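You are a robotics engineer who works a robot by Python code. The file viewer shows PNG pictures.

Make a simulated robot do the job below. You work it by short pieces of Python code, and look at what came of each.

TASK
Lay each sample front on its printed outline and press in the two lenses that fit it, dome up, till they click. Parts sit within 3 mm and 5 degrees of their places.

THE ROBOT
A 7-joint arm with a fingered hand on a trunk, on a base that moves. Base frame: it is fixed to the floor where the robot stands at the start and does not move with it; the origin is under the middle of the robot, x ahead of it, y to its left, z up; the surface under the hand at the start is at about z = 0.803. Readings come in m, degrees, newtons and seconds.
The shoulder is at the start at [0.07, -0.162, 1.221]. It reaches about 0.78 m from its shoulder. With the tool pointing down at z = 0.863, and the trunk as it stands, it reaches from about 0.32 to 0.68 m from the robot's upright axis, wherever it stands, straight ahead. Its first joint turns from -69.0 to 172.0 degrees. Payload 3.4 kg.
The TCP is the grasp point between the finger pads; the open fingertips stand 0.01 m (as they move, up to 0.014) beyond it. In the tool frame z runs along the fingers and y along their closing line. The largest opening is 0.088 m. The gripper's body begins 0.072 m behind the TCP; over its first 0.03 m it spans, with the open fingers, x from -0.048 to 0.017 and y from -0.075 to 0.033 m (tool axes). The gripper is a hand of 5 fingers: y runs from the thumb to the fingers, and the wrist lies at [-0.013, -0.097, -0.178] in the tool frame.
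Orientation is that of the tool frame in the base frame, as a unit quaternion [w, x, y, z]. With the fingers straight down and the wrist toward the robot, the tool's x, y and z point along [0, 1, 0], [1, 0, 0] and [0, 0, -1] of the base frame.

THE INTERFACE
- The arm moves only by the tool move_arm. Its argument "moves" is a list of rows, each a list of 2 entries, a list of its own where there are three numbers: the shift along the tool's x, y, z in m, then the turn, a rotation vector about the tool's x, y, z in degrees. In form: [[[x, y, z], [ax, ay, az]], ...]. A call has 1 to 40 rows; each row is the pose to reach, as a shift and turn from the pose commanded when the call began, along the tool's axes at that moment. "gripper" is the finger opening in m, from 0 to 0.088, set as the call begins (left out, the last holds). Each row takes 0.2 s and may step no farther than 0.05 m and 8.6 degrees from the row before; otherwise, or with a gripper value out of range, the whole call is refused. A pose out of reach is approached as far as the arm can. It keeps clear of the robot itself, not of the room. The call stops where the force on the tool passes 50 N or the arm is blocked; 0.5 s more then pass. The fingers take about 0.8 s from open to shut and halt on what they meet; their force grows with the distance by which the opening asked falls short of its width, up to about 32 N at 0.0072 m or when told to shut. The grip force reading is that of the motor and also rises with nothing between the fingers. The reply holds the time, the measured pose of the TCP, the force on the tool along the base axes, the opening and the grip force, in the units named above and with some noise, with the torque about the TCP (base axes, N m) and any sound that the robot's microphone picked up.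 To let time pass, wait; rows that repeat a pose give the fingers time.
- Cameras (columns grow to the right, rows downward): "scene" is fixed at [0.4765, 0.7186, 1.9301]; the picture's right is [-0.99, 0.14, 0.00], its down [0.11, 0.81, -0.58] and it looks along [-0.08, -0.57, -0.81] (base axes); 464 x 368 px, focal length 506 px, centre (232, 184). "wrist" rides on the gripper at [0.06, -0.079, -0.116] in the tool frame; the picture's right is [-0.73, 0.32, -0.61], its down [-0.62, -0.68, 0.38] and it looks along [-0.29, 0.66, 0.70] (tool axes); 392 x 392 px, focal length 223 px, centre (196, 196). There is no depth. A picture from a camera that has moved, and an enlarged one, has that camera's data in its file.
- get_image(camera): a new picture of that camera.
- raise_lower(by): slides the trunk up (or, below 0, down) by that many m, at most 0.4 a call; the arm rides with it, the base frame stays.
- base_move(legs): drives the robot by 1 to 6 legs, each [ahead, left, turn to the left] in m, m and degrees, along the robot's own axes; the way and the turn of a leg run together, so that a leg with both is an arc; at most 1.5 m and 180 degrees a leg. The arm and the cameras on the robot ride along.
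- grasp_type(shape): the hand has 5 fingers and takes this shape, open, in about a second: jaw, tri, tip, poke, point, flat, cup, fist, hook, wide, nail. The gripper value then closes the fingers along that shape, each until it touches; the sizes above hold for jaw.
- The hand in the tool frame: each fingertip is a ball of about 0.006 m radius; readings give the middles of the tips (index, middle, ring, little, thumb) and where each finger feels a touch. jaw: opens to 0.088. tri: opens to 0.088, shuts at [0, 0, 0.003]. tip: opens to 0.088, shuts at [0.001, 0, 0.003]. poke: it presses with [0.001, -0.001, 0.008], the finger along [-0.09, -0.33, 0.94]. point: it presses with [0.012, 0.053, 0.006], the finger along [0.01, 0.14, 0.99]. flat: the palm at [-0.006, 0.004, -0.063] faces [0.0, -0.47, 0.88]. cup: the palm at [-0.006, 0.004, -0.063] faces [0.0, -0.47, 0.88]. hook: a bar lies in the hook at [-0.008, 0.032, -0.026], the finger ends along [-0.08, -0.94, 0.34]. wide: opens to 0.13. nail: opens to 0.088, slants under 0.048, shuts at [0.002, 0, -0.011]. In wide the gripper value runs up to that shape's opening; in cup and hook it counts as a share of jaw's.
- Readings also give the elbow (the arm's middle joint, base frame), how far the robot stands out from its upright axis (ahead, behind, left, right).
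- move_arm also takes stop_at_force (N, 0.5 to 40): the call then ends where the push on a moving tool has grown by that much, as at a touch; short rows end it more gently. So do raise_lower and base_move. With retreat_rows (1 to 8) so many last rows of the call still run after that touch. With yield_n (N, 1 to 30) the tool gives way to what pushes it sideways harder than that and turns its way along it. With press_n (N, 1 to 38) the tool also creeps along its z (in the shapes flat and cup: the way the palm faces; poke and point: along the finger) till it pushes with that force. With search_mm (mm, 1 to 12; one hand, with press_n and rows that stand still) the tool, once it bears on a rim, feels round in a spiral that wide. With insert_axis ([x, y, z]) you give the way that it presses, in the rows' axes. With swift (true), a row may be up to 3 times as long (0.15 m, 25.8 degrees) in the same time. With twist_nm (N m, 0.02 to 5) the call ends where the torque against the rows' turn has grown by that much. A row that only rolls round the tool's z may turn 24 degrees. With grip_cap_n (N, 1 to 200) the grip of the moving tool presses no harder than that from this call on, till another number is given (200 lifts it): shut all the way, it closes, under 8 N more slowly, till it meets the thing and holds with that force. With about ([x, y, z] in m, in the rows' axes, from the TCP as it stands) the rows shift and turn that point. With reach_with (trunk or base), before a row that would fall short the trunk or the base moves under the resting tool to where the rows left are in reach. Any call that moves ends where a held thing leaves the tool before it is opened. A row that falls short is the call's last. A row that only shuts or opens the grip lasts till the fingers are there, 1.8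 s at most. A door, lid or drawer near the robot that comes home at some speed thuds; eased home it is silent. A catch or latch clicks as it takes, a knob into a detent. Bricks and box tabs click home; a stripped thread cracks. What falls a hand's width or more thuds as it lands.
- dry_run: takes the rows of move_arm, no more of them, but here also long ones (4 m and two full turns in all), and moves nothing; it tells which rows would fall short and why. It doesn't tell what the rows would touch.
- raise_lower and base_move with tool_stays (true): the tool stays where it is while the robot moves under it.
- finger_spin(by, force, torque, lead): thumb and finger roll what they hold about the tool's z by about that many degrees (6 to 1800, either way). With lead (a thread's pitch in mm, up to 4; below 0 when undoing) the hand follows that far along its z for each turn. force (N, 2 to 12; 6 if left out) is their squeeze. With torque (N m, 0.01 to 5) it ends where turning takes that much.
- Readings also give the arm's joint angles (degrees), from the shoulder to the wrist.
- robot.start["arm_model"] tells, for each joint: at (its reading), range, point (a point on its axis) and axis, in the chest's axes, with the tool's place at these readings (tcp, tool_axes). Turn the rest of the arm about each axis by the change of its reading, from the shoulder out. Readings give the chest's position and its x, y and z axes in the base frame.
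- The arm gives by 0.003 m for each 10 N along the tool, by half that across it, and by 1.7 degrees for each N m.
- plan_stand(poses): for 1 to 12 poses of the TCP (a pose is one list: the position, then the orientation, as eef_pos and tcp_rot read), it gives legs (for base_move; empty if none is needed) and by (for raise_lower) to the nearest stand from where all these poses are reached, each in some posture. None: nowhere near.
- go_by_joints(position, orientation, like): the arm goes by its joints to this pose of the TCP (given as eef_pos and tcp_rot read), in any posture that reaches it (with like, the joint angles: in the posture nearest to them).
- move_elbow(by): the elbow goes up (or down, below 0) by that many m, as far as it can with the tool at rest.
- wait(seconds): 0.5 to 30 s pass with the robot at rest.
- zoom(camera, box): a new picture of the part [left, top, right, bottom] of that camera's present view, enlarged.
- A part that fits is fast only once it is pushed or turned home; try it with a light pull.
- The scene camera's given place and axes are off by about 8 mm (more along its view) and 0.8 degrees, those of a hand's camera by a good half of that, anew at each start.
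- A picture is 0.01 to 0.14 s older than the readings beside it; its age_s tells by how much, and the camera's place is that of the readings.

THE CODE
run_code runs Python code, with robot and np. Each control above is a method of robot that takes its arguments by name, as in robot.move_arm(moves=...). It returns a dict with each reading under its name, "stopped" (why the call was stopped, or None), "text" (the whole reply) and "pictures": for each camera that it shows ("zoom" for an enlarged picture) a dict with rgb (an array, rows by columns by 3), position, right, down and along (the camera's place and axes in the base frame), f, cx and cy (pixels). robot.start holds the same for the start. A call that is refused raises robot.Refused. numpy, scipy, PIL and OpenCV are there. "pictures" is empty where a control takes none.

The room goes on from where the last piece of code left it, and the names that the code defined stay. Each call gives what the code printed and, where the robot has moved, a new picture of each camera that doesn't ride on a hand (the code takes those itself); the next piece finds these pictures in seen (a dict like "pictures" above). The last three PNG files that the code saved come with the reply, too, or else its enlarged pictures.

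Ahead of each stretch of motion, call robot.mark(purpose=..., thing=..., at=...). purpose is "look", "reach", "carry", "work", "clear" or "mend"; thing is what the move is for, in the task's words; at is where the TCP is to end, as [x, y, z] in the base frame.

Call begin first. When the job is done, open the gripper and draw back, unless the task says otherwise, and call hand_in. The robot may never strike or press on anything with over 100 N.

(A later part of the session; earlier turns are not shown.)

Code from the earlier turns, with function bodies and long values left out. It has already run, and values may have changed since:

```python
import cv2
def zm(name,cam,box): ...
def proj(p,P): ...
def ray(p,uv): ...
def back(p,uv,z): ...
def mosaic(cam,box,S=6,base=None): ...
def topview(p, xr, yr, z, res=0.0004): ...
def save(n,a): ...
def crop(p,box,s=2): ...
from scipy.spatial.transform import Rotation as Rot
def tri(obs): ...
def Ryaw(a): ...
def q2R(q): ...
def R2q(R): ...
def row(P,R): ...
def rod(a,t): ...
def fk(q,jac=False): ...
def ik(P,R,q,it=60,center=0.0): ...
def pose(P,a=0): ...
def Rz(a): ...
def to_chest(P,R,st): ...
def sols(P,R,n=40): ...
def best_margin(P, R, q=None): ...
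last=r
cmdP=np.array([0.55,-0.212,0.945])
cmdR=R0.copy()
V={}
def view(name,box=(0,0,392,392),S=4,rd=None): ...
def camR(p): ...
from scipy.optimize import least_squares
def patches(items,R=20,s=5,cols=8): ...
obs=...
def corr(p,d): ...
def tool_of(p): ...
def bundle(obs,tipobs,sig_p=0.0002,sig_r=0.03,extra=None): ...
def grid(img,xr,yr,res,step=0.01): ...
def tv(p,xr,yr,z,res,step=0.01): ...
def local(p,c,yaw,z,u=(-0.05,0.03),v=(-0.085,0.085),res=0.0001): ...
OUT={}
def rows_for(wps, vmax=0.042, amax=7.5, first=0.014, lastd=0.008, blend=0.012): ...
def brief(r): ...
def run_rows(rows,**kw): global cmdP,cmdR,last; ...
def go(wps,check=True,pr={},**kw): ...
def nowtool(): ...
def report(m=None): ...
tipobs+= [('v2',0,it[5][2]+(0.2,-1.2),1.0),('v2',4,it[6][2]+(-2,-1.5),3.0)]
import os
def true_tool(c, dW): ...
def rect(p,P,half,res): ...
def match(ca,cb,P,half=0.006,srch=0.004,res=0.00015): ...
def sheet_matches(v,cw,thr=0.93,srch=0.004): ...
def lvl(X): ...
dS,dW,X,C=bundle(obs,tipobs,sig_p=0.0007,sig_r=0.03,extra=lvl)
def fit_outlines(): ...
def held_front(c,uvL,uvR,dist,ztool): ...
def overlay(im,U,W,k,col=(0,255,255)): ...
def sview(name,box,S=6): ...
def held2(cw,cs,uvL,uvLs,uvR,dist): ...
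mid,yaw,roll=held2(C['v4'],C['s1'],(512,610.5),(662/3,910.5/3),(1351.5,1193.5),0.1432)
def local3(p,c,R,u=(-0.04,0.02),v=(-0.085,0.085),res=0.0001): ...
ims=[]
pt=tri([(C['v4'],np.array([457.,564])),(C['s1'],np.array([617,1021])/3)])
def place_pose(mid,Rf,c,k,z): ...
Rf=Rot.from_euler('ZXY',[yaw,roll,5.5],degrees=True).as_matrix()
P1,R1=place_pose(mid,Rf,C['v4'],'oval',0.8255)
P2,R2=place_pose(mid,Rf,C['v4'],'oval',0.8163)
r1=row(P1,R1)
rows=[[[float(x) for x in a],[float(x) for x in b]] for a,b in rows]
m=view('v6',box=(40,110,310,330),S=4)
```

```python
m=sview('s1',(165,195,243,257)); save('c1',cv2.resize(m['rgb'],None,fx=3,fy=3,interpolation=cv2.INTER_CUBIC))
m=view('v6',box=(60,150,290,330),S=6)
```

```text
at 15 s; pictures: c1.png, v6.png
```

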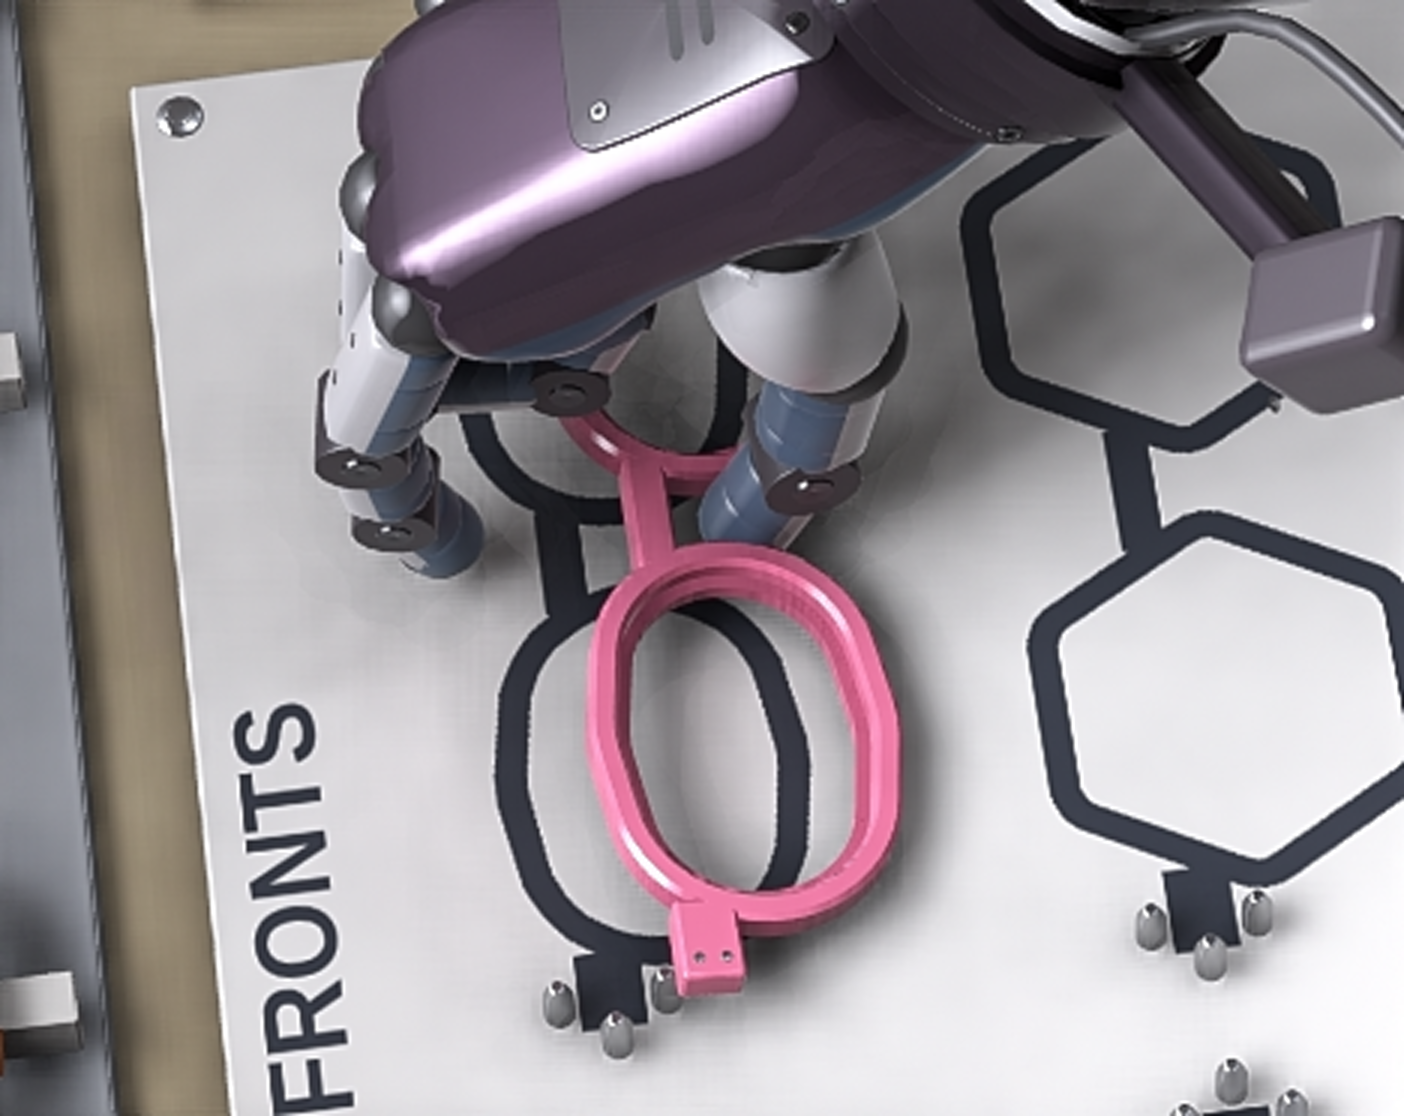

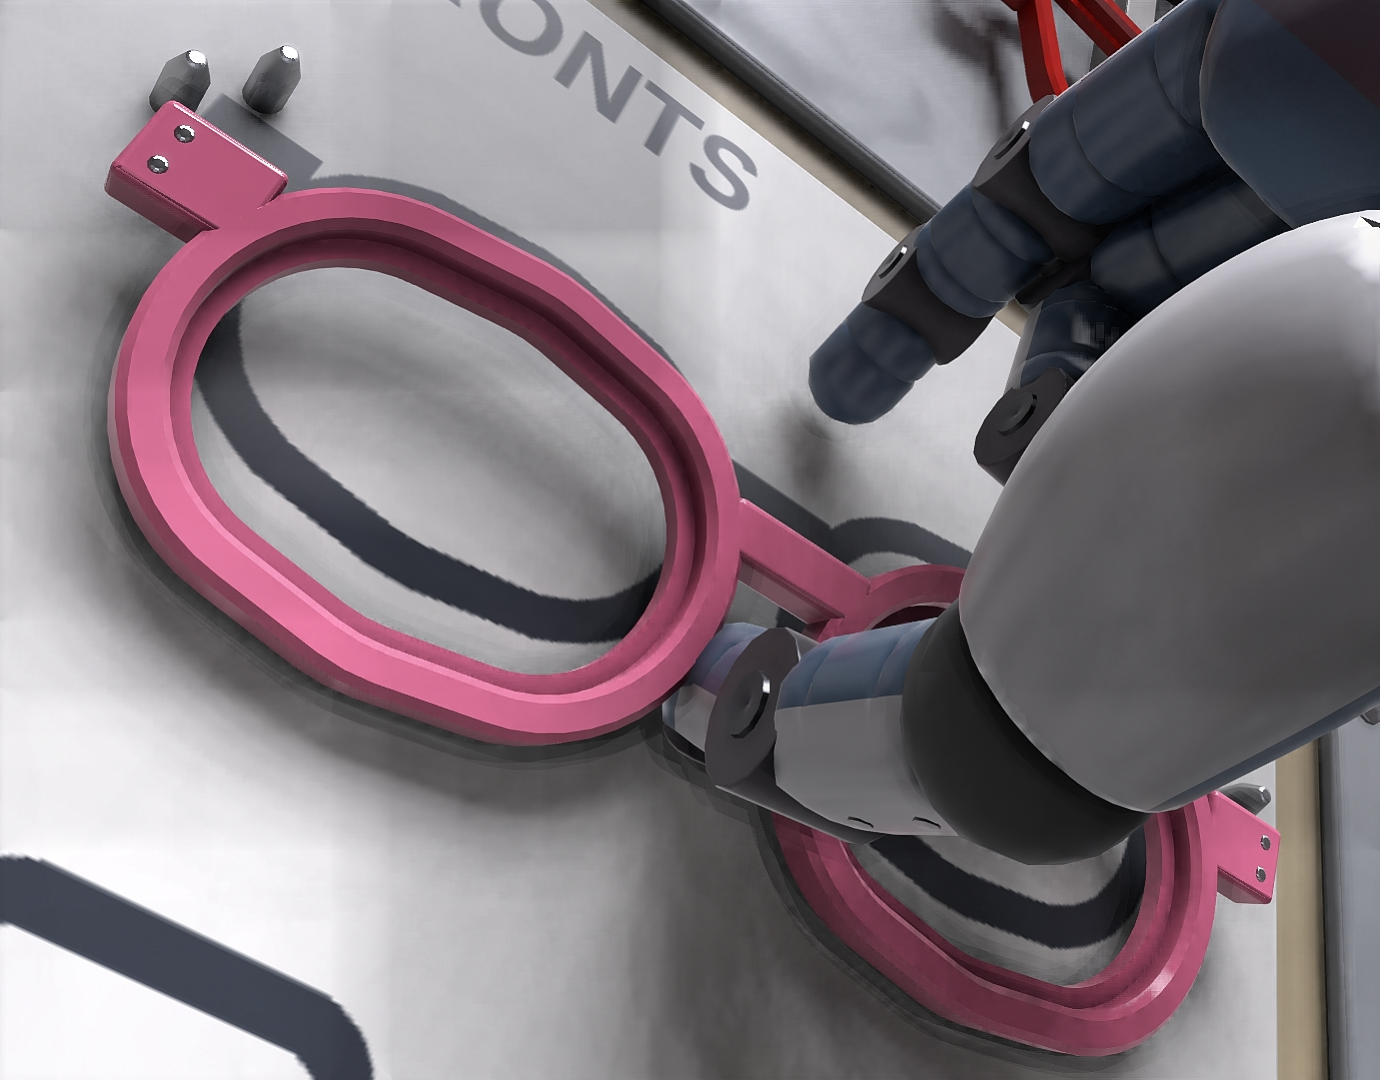

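```python
m=view('v6',box=(0,40,330,392),S=5); os.remove('v6.png')
mm=sheet_matches('v6',corr(V['v6'],dW),thr=0.95); print(list(mm))
for k,t in mm.items():
    if k in obs: obs[k]['v6']=tuple(t[1])
import inspect
def bundle(obs,tipobs,sig_p=0.0007,sig_r=0.03,extra=None,quiet=True):
    names=list(obs); wv=sorted({v for o in obs.values() for v in o if v[0]!='s'}|{t[0] for t in tipobs})
    X0=np.array([tri([(corr(V[v],dS if v[0]=='s' else dW),np.array(uv,float)) for v,uv in obs[n].items()])[0] for n in names])
    def cams(x):
        c={v:corr(V[v],x[:6]) for v in V if v[0]=='s'}
        for i,v in enumerate(wv): c[v]=corr(V[v],x[6:12]+x[12+6*i:18+6*i])
        return c
    n0=12+6*len(wv)
    def res(x):
        c=cams(x); X=x[n0:].reshape(-1,3); r=[]
        for n,P in zip(names,X):
            for v,uv in obs[n].items(): r+=list((proj(c[v],P)-uv)/0.7)
        for v,i,uv,s in tipobs:
            Pt,Rt=tool_of(V[v]); r+=list((proj(corr(V[v],x[6:12]),Pt+Rt@np.array(V[v]['rd']['fingertips'][i]))-uv)/(s+1))
        r+=list(x[:3]/[0.006,0.006,0.012])+list(x[3:6]/np.radians(0.6))+list(x[6:9]/0.003)+list(x[9:12]/np.radians(0.4))
        for i in range(len(wv)): r+=list(x[12+6*i:15+6*i]/sig_p)+list(x[15+6*i:18+6*i]/np.radians(sig_r))
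        if extra: r+=list(extra(dict(zip(names,X)),c,x[6:12]))
        return np.array(r)
    s=least_squares(res,np.r_[dS,dW,np.zeros(n0-12),X0.ravel()],x_scale=1e-3)
    x=s.x; c=cams(x); X=dict(zip(names,x[n0:].reshape(-1,3)))
    sd=np.sqrt(np.diag(np.linalg.inv(s.jac.T@s.jac)))
    print('cost',2*s.cost,'dof',len(s.fun)-len(x))
    print('scene',x[:3]*1e3,np.degrees(x[3:6]),'\nwrist',x[6:9]*1e3,np.degrees(x[9:12]),'sd',sd[6:9]*1e3,np.degrees(sd[9:12]))
    for i,v in enumerate(wv): print(v,x[12+6*i:15+6*i]*1e3,np.degrees(x[15+6*i:18+6*i]))
    return x[:6],x[6:12],X,c
def ex(X,c,w):
    P,R=true_tool(c['v6'],w); t=P+R@np.array([0.0023,-0.0252,0.0065])
    return lvl(X)+[(t[2]-X['sh44'][2])/0.0003]
P,R=true_tool(corr(V['v6'],dW),dW); print('touch z before',P+R@np.array([0.0023,-0.0252,0.0065]))
dS,dW,X,C=bundle(obs,tipobs,extra=ex)
for n in ['pinkL','pinkR','scrNR','scrLL','sh44','redL','redR']: print(n,X[n])
for v,i,uv,s in tipobs:
    Pt,Rt=tool_of(V[v]); print(v,i,proj(corr(V[v],dW),Pt+Rt@np.array(V[v]['rd']['fingertips'][i]))-uv)
```

```text
['sh1', 'sh2', 'sh3', 'sh4', 'sh5', 'sh6', 'sh7', 'sh8', 'sh9', 'sh13', 'sh14', 'sh16', 'sh19', 'sh22', 'sh26', 'sh29', 'sh43', 'sh44']
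touch z before [0.4361 0.0458 0.8112]
cost 56.57062539108382 dof 105
scene [-1.5646 -6.186  12.2458] [-0.0689  0.6385  0.2571] 
wrist [-1.6982  1.125   0.8181] [-0.5247  0.0232  0.1594] sd [0.3455 0.4025 0.5422] [0.1155 0.0999 0.1003]
v0 [ 0.0759  0.1174 -0.4668] [ 0.0134 -0.0071 -0.0222]
v1 [-0.6218 -0.2977 -0.0159] [ 0.0004 -0.0054  0.0071]
v2 [ 0.0168 -0.5356  0.7359] [-0.0065  0.0046  0.0352]
v3 [-0.447  -0.1293 -0.734 ] [ 0.0024 -0.0005 -0.0168]
v4 [ 0.5574  1.3973 -0.1974] [-0.0102  0.0063 -0.0207]
v6 [ 0.2579 -0.583   0.6879] [0.0038 0.0066 0.0202]
pinkL [ 0.585  -0.1299  0.8223]
pinkR [ 0.5855 -0.2727  0.8223]
scrNR [ 0.541  -0.2793  0.8077]
scrLL [ 0.5012 -0.0714  0.8076]
sh44 [0.3944 0.0912 0.8107]
redL [0.5843 0.0402 0.8223]
redR [ 0.5848 -0.1029  0.8223]
v1 0 [-3.1852  3.7024]
v1 4 [  4.9451 -10.3616]
v2 0 [-1.7909  2.6744]
v2 4 [ 2.4674 -1.5104]
at 15 s; pictures: 398_zoom.png, 399_zoom.png, 400_zoom.png
```

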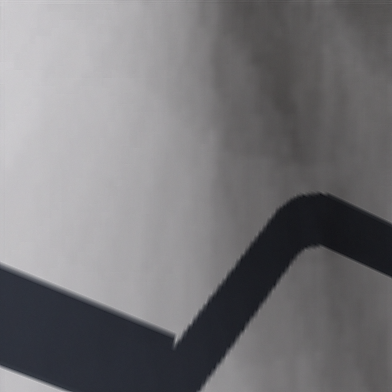

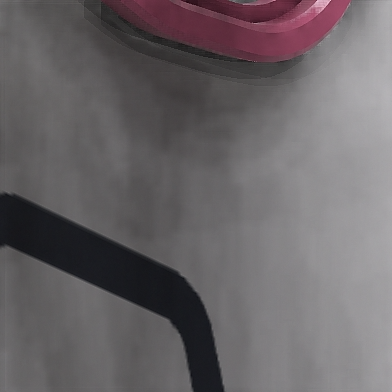

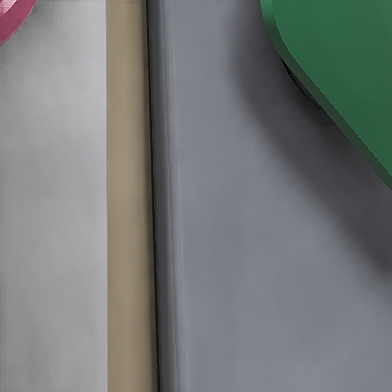

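```python
dS,dW,X,C=bundle(obs,tipobs,extra=lambda X,c,w:lvl(X))
ZS=X['sh44'][2]; print('sheet',ZS)
P,R=true_tool(C['v6'],dW); ti=P+R@np.array(last['fingertips'][0]); th=P+R@np.array(last['fingertips'][4]); print('tips',ti,th)
vw=mosaic('wrist',[175,185,240,250],S=6); vw['rd']=V['v6']['rd']
def same(c,m):
    q=dict(c); q.update({k:m[k] for k in ('rgb','f','cx','cy')}); return q
cw=same(C['v6'],vw)
def circ(c,Ps,r,half=60,s=6):
    ims=[]
    for Pq in Ps:
        uv=proj(c,Pq); a=cv2.getRectSubPix(c['rgb'],(2*half,2*half),(uv[0]-0.5,uv[1]-0.5)); a=cv2.resize(a,None,fx=s,fy=s,interpolation=cv2.INTER_CUBIC)
        a=(255*(a/255.)**0.7).astype(np.uint8)
        rr=r*c['f']/((Pq-c['position'])@c['along'])*s
        for t in np.arange(0,360,6): cv2.circle(a,(int(half*s+rr*np.cos(np.radians(t))),int(half*s+rr*np.sin(np.radians(t)))),1,(255,255,0),-1)
        ims.append(a)
    return np.hstack(ims)
save('c1',np.vstack([np.hstack([circ(cw,[ti],0.006),circ(C['v6'],[th],0.006)]),circ(C['s1'],[ti,th],0.006,half=30,s=12)]))
```

```text
cost 37.4063597178993 dof 104
scene [-3.4094 -5.9643 11.7438] [-0.0966  0.6416  0.2459] 
wrist [-2.0003  1.8653  4.2419] [-0.4998  0.0754  0.1275] sd [0.3445 0.4271 0.9202] [0.1155 0.1005 0.1002]
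v0 [ 0.3125  0.1426 -0.6947] [ 0.013 -0.005 -0.019]
v1 [-0.4826 -0.3938  0.0484] [ 0.0008 -0.0042  0.0094]
v2 [ 0.1824 -0.5971  0.944 ] [-0.0063  0.0057  0.0361]
v3 [-0.2829 -0.1756 -0.4554] [ 0.0016  0.0001 -0.0165]
v4 [ 0.2696  1.4089 -0.335 ] [-0.0089  0.0016 -0.0209]
v6 [-0.1424 -0.3796  0.459 ] [-0.0027  0.0036  0.0133]
sheet 0.8073418655542903
tips [0.4798 0.0415 0.8189] [0.4373 0.0437 0.8167]
at 15 s; pictures: c1.png
```

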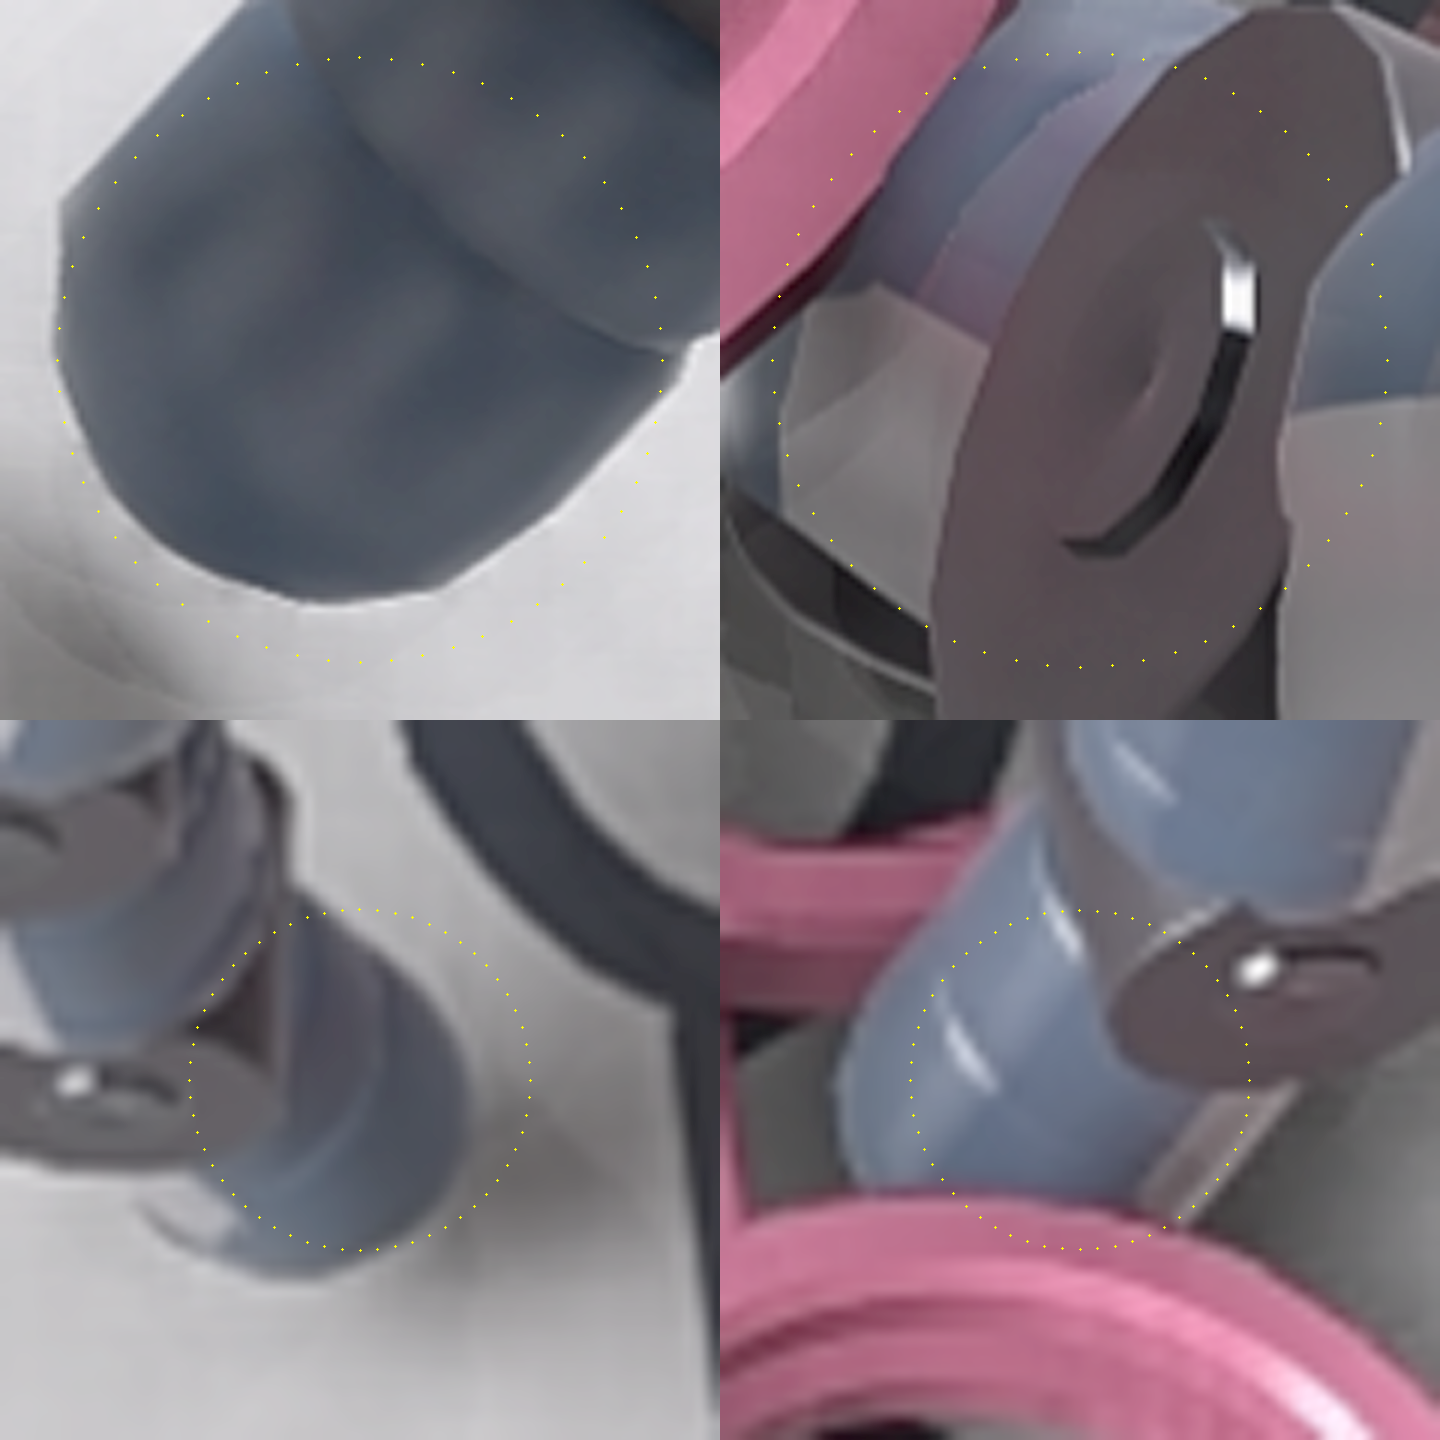

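```python
uvs=[proj(C['s1'],ti)+(-5,2.5),proj(C['s1'],th)+(-6,1.2)]
tipsV6=[np.array(last['fingertips'][i]) for i in (0,4)]
uvi=proj(cw,ti)+(-4,-6); uvi=proj(C['v6'],C['v6']['position']+ray(cw,uvi))
tipobs=[(v,i,uv,3.0) for v,i,uv,s in tipobs if not (v=='v1' and i==4)]+[('v6',0,uvi,3.0)]
V['sA']=V['s1']
def ex(X,c,w):
    P,R=true_tool(c['v6'],w); t=P+R@np.array([0.0023,-0.0252,0.0065])
    r=lvl(X)+[(t[2]-X['sh44'][2])/0.0005]
    for tp,uv in zip(tipsV6,uvs): r+=list((proj(c['sA'],P+R@tp)-uv)/1.2)
    return r
dS,dW,X,C=bundle(obs,tipobs,extra=ex)
print(np.array(ex(X,C,dW))[-5:])
for v,i,uv,s in tipobs:
    Pt,Rt=tool_of(V[v]); print(v,i,proj(corr(V[v],dW),Pt+Rt@np.array(V[v]['rd']['fingertips'][i]))-uv)
ZS=X['sh44'][2]; ZR=X['redL'][2]; print('sheet',ZS,'rivets',ZR,'plate screw',X['scrLL'][2],'pink len',np.linalg.norm(X['pinkL']-X['pinkR']))
fit_outlines()
DP=np.linalg.norm(X['pinkL']-X['pinkR'])
f6=lambda uv:(np.array(uv)/6+(60,150-40))*5
mid,yaw,roll=held2(C['v6'],C['s1'],f6((171,148.5)),(713/3,957/3),f6((1263.5,859)),DP)
ims=[]
for pitch in (-6,-11):
    Rf=Rot.from_euler('ZXY',[yaw,roll,pitch],degrees=True).as_matrix()
    ims.append(overlay(*local3(C['v6'],mid,Rf),'oval'))
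save('c1',np.vstack(ims))
P,R=true_tool(C['v6'],dW); print('tool',P,'tips',P+R@tipsV6[0],P+R@tipsV6[1])
```

```text
cost 41.496127552870696 dof 109
scene [-1.451  -7.1066  9.0975] [-0.1006  0.6597  0.2672] 
wrist [-1.7124  1.3453  0.2115] [-0.5208  0.0755  0.1588] sd [0.3667 0.4471 0.5647] [0.1162 0.1018 0.1023]
v0 [ 0.2162  0.2071 -0.6908] [ 0.0123 -0.0062 -0.0202]
v1 [-0.5201 -0.3049  0.0285] [ 0.0001 -0.0046  0.0085]
v2 [ 0.1414 -0.5304  0.9063] [-0.0066  0.0054  0.0357]
v3 [-0.3277 -0.1105 -0.5067] [ 0.0014 -0.     -0.0168]
v4 [ 0.2935  1.3623 -0.2884] [-0.0083  0.0022 -0.0216]
v6 [ 0.0252 -0.6415  0.5682] [0.0005 0.0043 0.0155]
[ 1.0366 -0.6426 -0.4324  0.0452  0.6227]
v1 0 [-4.1677  2.7915]
v2 0 [-2.6255  1.2815]
v2 4 [ 1.9691 -4.0882]
v6 0 [0.4964 5.6551]
sheet 0.8106067123505812 rivets 0.8224086627939284 plate screw 0.8077587290504197 pink len 0.14304159541323633
round [0.4629 0.2134] 0.17 holes [-0.0089  0.032  -0.0089 -0.032 ] size [(44.9, 45.4), (45.1, 45.3)]
oval [0.4634 0.0433] 0.21 holes [-0.0089  0.0355 -0.0089 -0.0355] size [(35.0, 52.3), (35.2, 52.4)]
square [0.3808 0.2131] 0.18 holes [-0.009   0.0335 -0.009  -0.0335] size [(42.3, 48.4), (42.3, 48.4)]
hex [0.3813 0.043 ] 0.18 holes [-0.0089  0.0355 -0.0089 -0.0355] size [(46.6, 52.4), (46.6, 52.3)]
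avi [0.2988 0.2128] 0.18 holes [-0.0084  0.0383 -0.0084 -0.0383] size [(48.1, 52.4), (48.1, 52.4)]
cat [0.2993 0.0427] 0.19 holes [-0.0072  0.0359 -0.0072 -0.0359] size [(40.1, 52.3), (40.1, 52.3)]
miss [0.0236 0.0236] L [0.4497 0.116  0.8236] R [ 0.4513 -0.027   0.8242] mid [0.4505 0.0445 0.8239] yaw 0.67 roll -0.26 in tool [ 0.0019 -0.0105 -0.005 ] tool-cmd [-1.3506 -0.0691  3.6913]
tool [0.4614 0.0425 0.8197] tips [0.4801 0.0415 0.819 ] [0.4376 0.0436 0.8168]
at 15 s; pictures: c1.png
```

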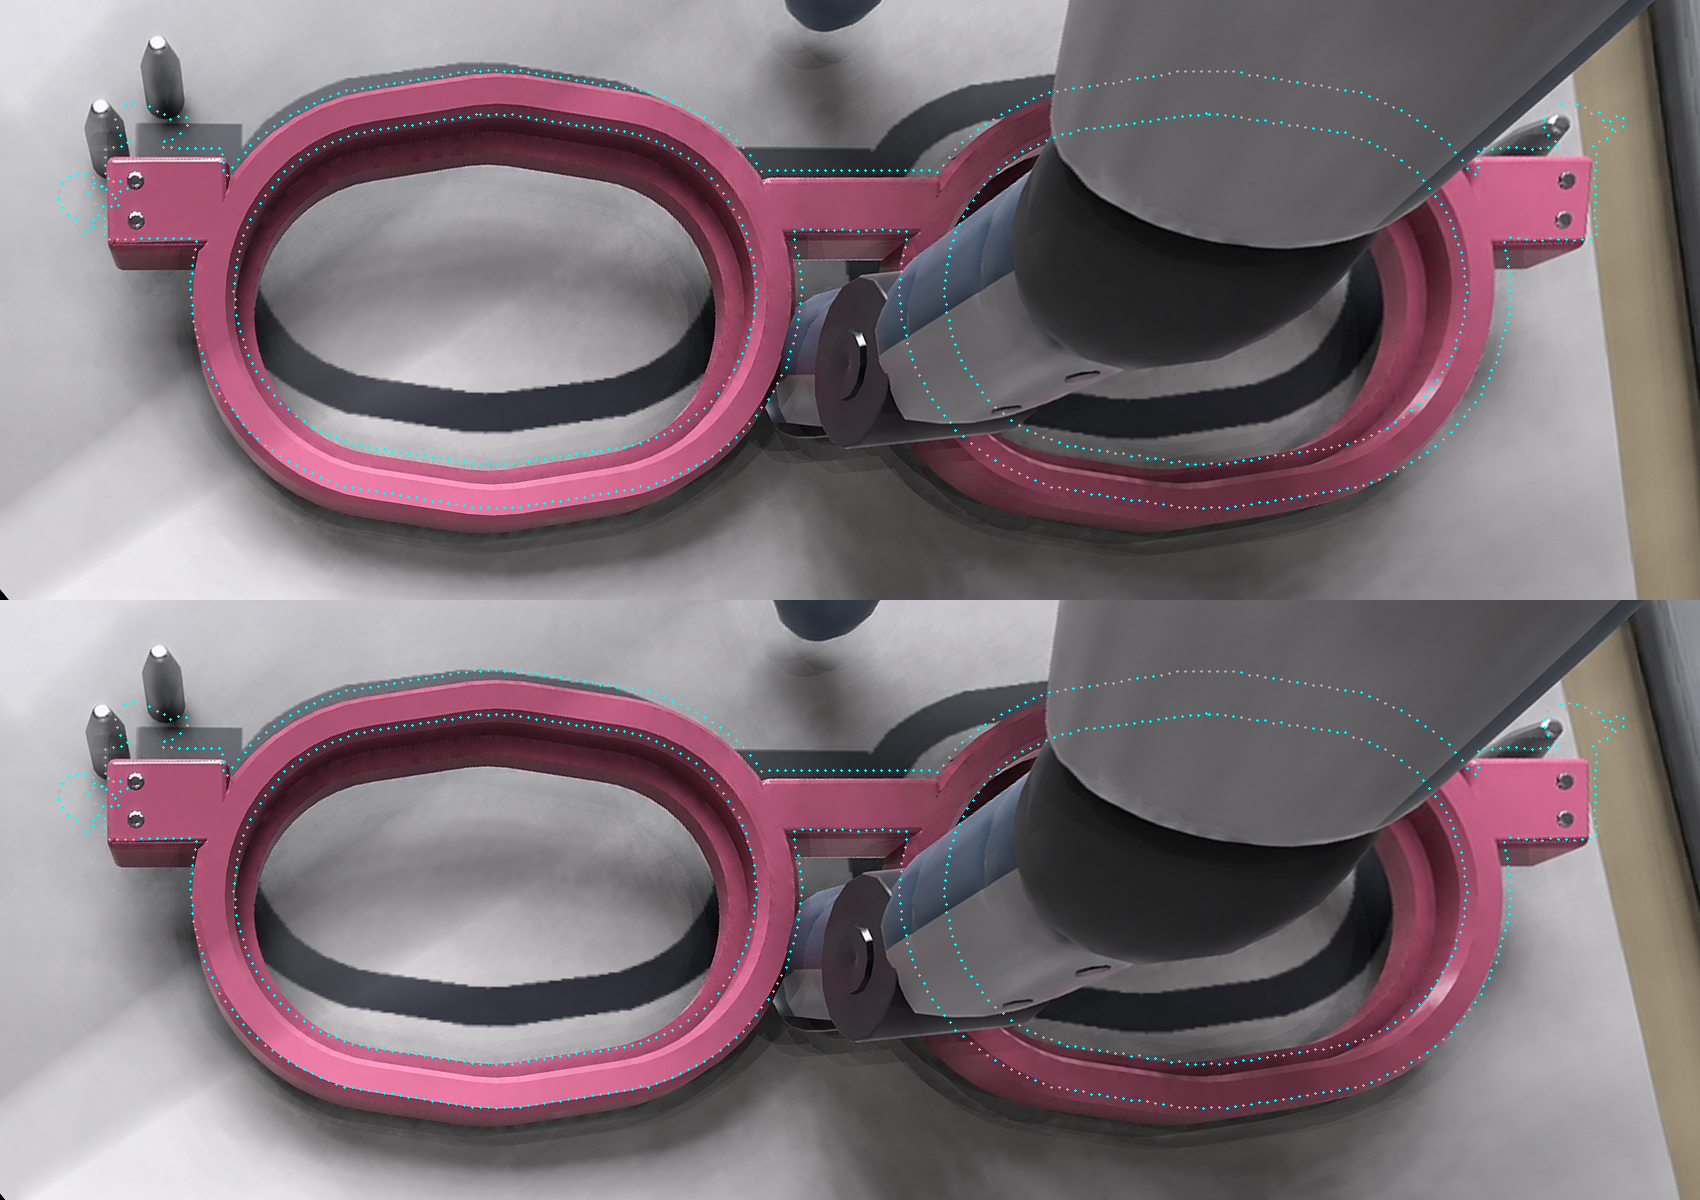

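```python
robot.mark(purpose='mend',thing='pink sample front',at=[0.474,0.042,0.82])
go([(cmdP+[-0.001,0,0.008],cmdR)],pr=dict(first=0.003,lastd=0.003)); report()
m=view('v7',box=(0,40,330,392),S=5); save('v7',m['rgb'][500:1500,200:1500])
m=sview('s1',(165,195,243,257)); save('c1',cv2.resize(m['rgb'],None,fx=3,fy=3,interpolation=cv2.INTER_CUBIC))
```

```text
clock 16.6 | eef_pos [0.4605, 0.0425, 0.8252] | ft_force [0.9, -0.1, -0.1] | finger_gap 0.0282 | gripper_force 0.1 | joint [69.4, 14.2, -113.6, 102.0, 19.3, -78.5, 113.6] | tips [-0.0003, 0.0186, 0.0023] [-0.0005, -0.0195, 0.0014] | stopped None
   >> touch: [-, -, -, -, [-0.0001, -0.0183, 0.0011]]
   >> joints allow a turn about the tool's z of: [90.0, -190.0]
tool by camera - cmd (mm) [-0.6723 -1.3192  1.1078] deg [0.0999 0.0761 0.1225] | reading-cmd [-1.2034 -0.0453  1.1826] [0.0638 0.1705 0.2088]
at 17 s; pictures: scene, v7.png, c1.png
```

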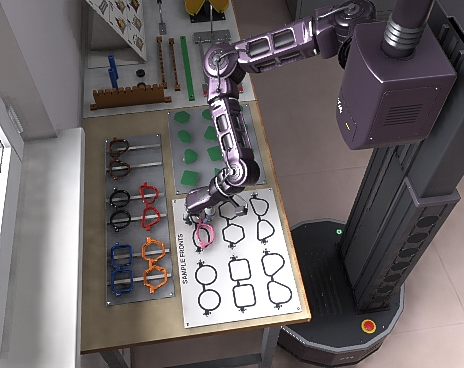

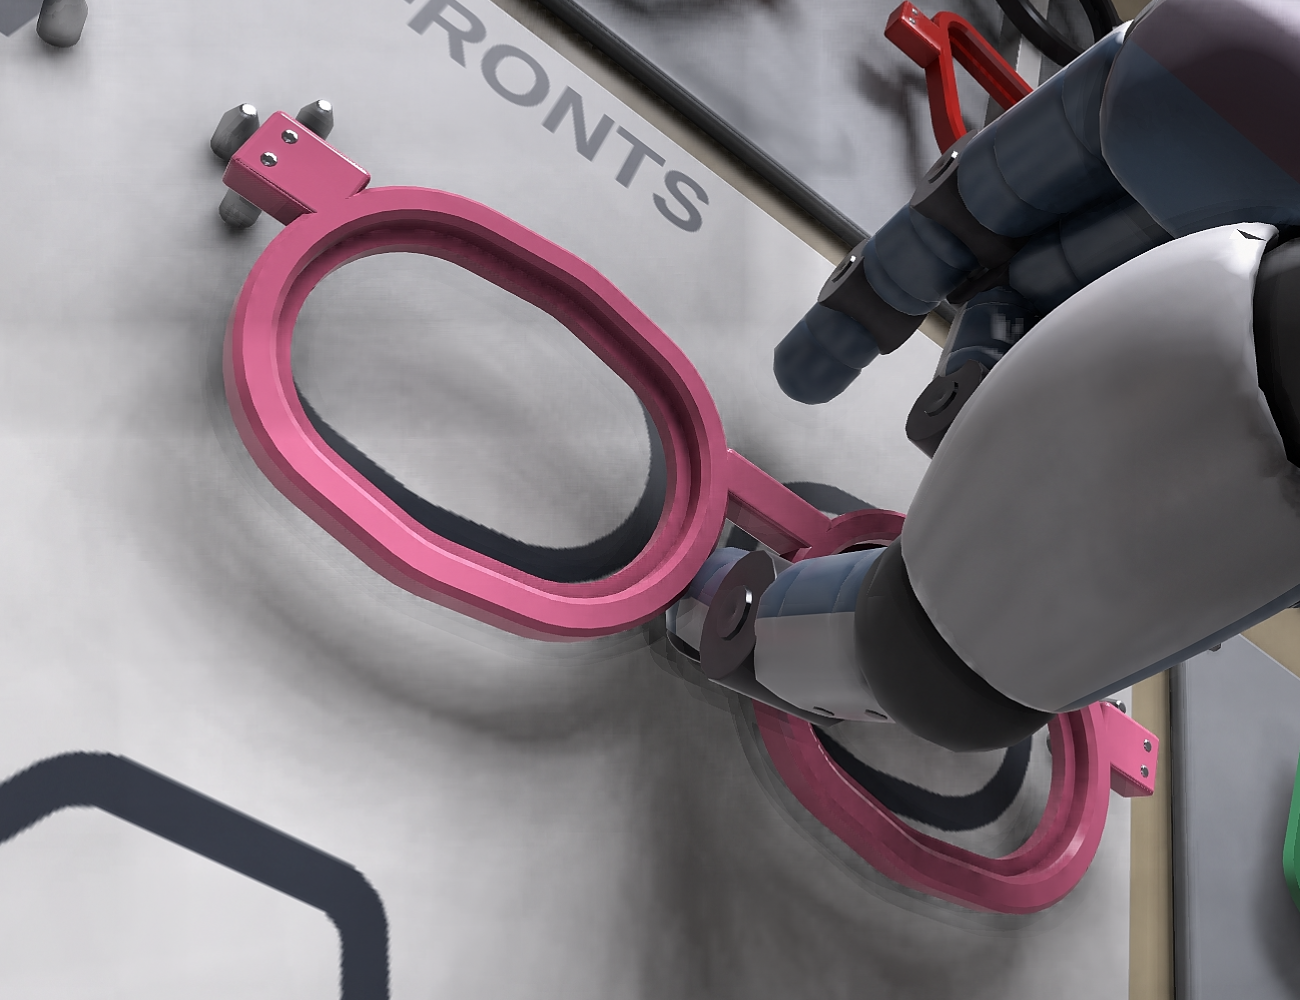

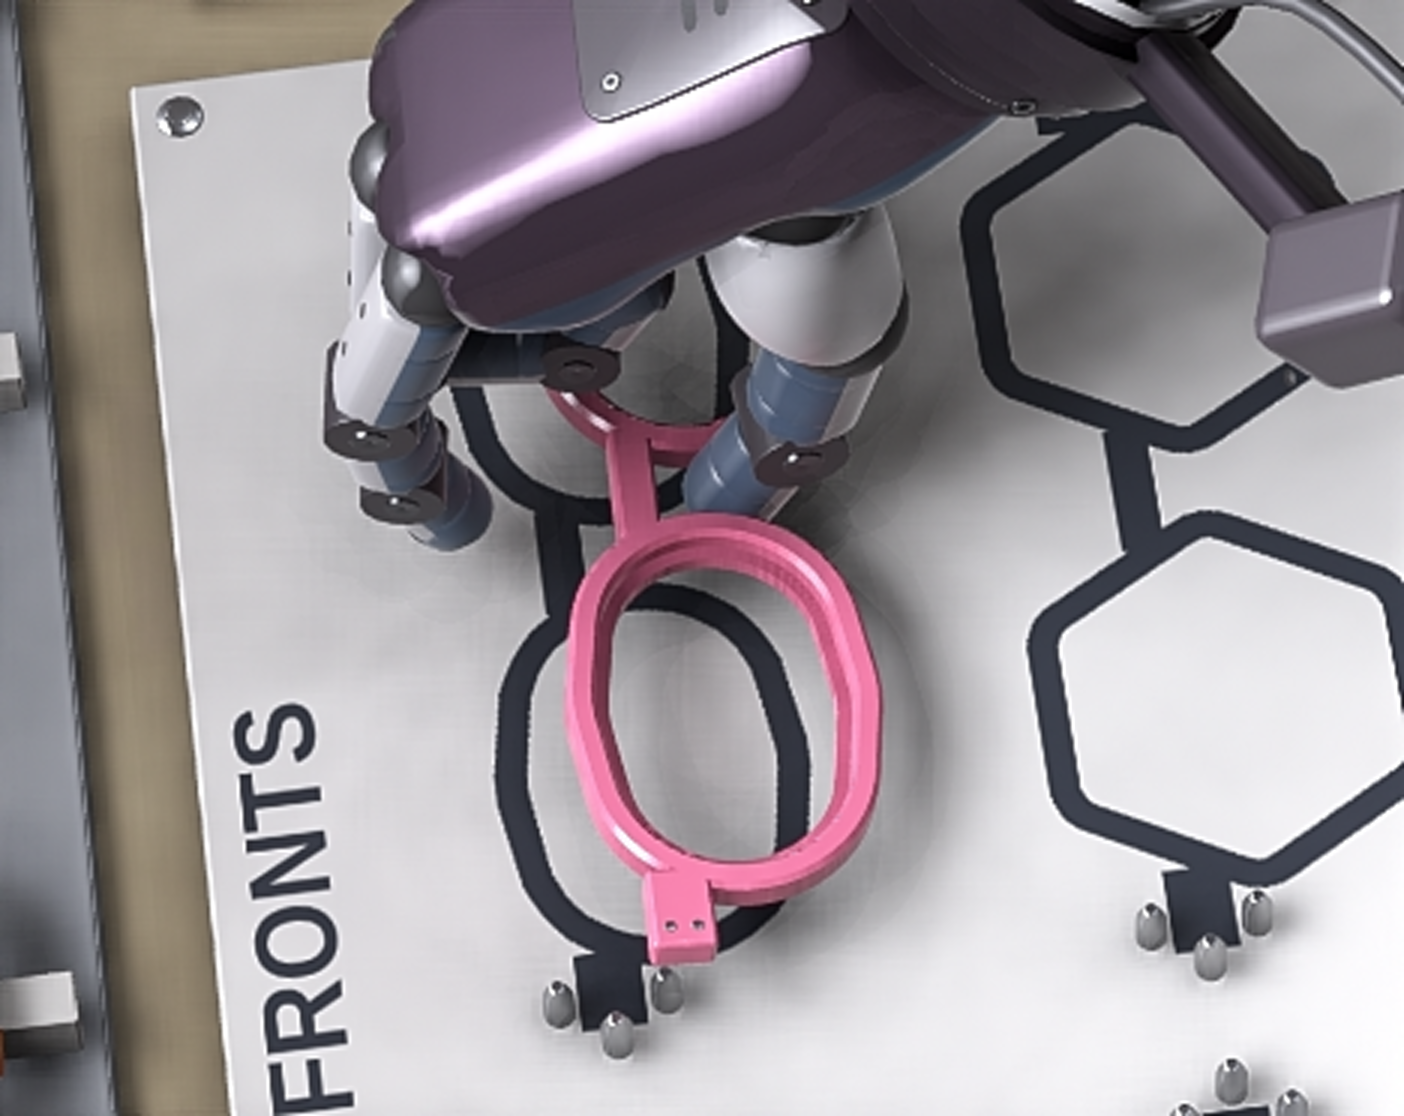

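```python
def locate(v,thr=0.95,show=True,pts=None):
    # camera pose of wrist view v from the print on the sheet
    c0=corr(V[v],dW); mm=sheet_matches(v,c0,thr=thr)
    Pw=np.array([t[4] for t in mm.values()]).reshape(-1,3); uv=np.array([t[1] for t in mm.values()]).reshape(-1,2)
    sc=V[v]['f']/1114.
    def f(x): return np.r_[(proj(corr(V[v],dW+x),Pw)-uv).ravel()/(0.5*sc),x[:3]/0.0008,x[3:]/np.radians(0.03)]
    s=least_squares(f,np.zeros(6),x_scale=1e-3,loss='soft_l1'); C[v]=corr(V[v],dW+s.x)
    sd=np.sqrt(np.diag(np.linalg.inv(s.jac.T@s.jac)))
    if show: print('locate',v,len(Pw),'pts',s.x[:3]*1e3,np.degrees(s.x[3:]),'sd',sd[:3]*1e3,'rms',np.sqrt(np.mean(s.fun[:-6]**2)) if len(Pw) else None)
    return C[v]
locate('v7')
mid,yaw,roll=held2(C['v7'],C['s1'],(279.5+200,147.5+500),(684/3,925/3),(1145.5+200,758.5+500),DP)
ims=[]
for pitch in (-4,-8):
    Rf=Rot.from_euler('ZXY',[yaw,roll,pitch],degrees=True).as_matrix()
    ims.append(overlay(*local3(C['v7'],mid,Rf),'oval')[:,:900])
save('c1',np.hstack(ims))
P,R=true_tool(C['v7'],dW); print('tool',P,'tips',[P+R@np.array(last['fingertips'][i]) for i in (0,4)])
```

```text
locate v7 18 pts [-0.3108  0.6739 -0.8747] [ 0.0054 -0.0243  0.0123] sd [0.0883 0.0932 0.0583] rms 0.3956165405844331
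miss [0.0417 0.0417] L [0.4531 0.114  0.8297] R [ 0.4517 -0.0291  0.8276] mid [0.4524 0.0424 0.8287] yaw -0.56 roll 0.83 in tool [ 0.0009 -0.0071 -0.0042] tool-cmd [-1.819  -1.162   1.1301]
tool [0.4599 0.0414 0.8251] tips [array([0.4786, 0.0404, 0.8246]), array([0.4406, 0.0417, 0.8219])]
at 17 s; pictures: c1.png
```

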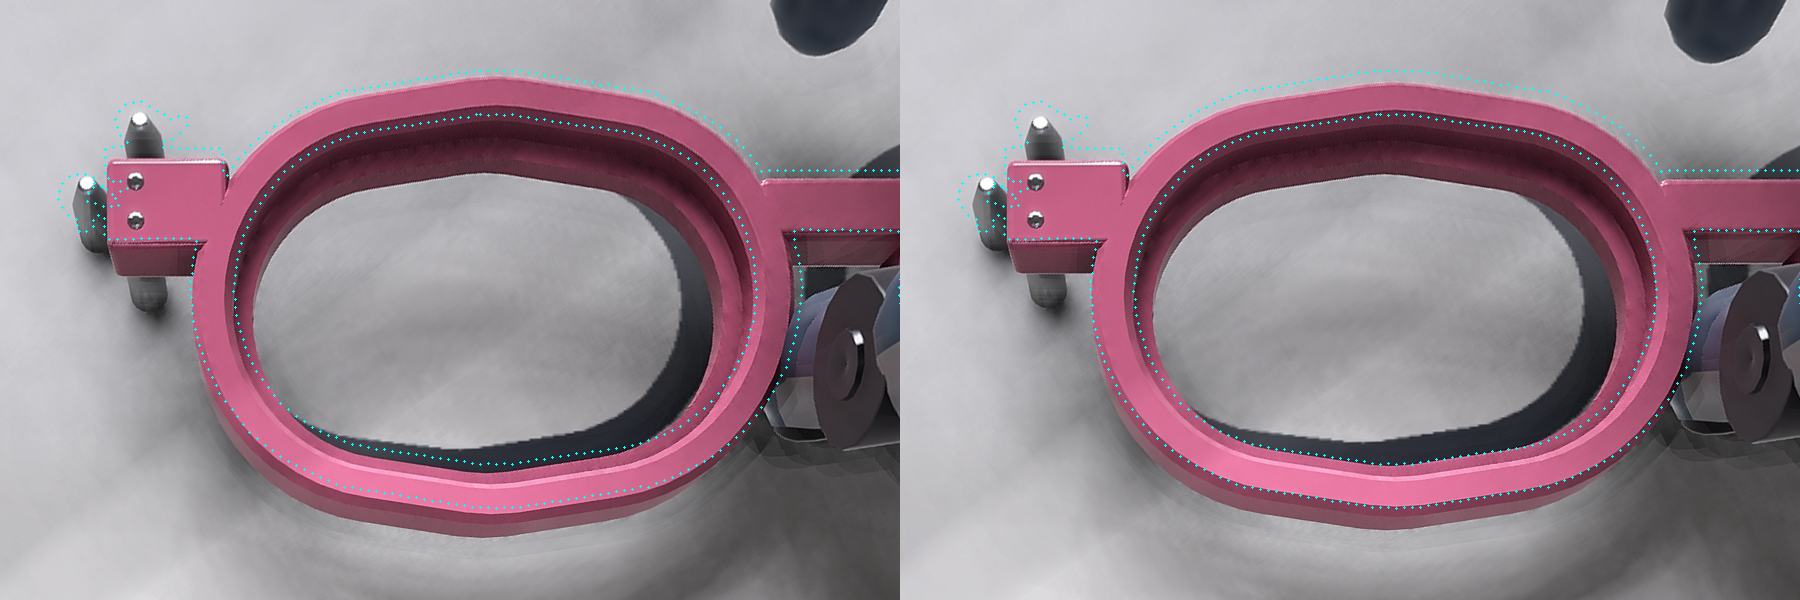

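```python
Rf=Rot.from_euler('ZXY',[yaw,roll,-3.8],degrees=True).as_matrix()
P1,R1=place_pose(mid,Rf,C['v7'],'oval',0.8275); P2,R2=place_pose(mid,Rf,C['v7'],'oval',0.8222)
P1[0]-=0.0004;P2[0]-=0.0004
print(P1,P2)
Rh=cmdR@Rot.from_rotvec(Rot.from_matrix(cmdR.T@R1).as_rotvec()*0.55).as_matrix()
rows=[row(cmdP+(P1-cmdP)*0.55,Rh),row(P1,R1),row((P1+P2)/2,R1),row(P2,R1)]
print(robot.dry_run(moves=rows)['text'][:60])
run_rows(rows); report()
m=view('v8',box=(0,40,330,392),S=5); save('v8',m['rgb'][500:1500,200:1500]); locate('v8')
m=sview('s1',(165,195,243,257)); save('c1',cv2.resize(m['rgb'],None,fx=3,fy=3,interpolation=cv2.INTER_CUBIC))
P,R=true_tool(C['v8'],dW); print('tool',P,'tips',[P+R@np.array(last['fingertips'][i]) for i in (0,4)])
```

```text
[0.472  0.0435 0.8224] [0.472  0.0435 0.8171]
every row is in reach
fingertips at the last pose, as now be
clock 18.2 | eef_pos [0.4707, 0.0439, 0.8184] | ft_force [-0.8, -0.3, 2.2] | finger_gap 0.0277 | gripper_force 0.0 | joint [69.8, 13.4, -112.3, 97.2, 24.8, -74.2, 108.8] | tips [-0.0003, 0.0186, 0.0023] [-0.0006, -0.0189, 0.0016] | stopped None
   >> touch: [-, -, -, -, [0.0025, -0.0205, 0.0063]]
   >> joints allow a turn about the tool's z of: [90.0, -160.0]
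tool by camera - cmd (mm) [-1.0273 -1.4108  1.284 ] deg [ 0.0633 -0.0054 -0.2006] | reading-cmd [-1.3448  0.4171  1.3306] [ 0.0349  0.0267 -0.2402]
locate v8 17 pts [-0.825   0.2862 -0.8503] [ 0.0068 -0.0151 -0.0269] sd [0.0769 0.0943 0.052 ] rms 0.34864387998356666
tool [0.47   0.0428 0.8183] tips [array([0.4887, 0.042 , 0.8165]), array([0.4512, 0.0428, 0.8162])]
at 18 s; pictures: scene, v8.png, c1.png
```

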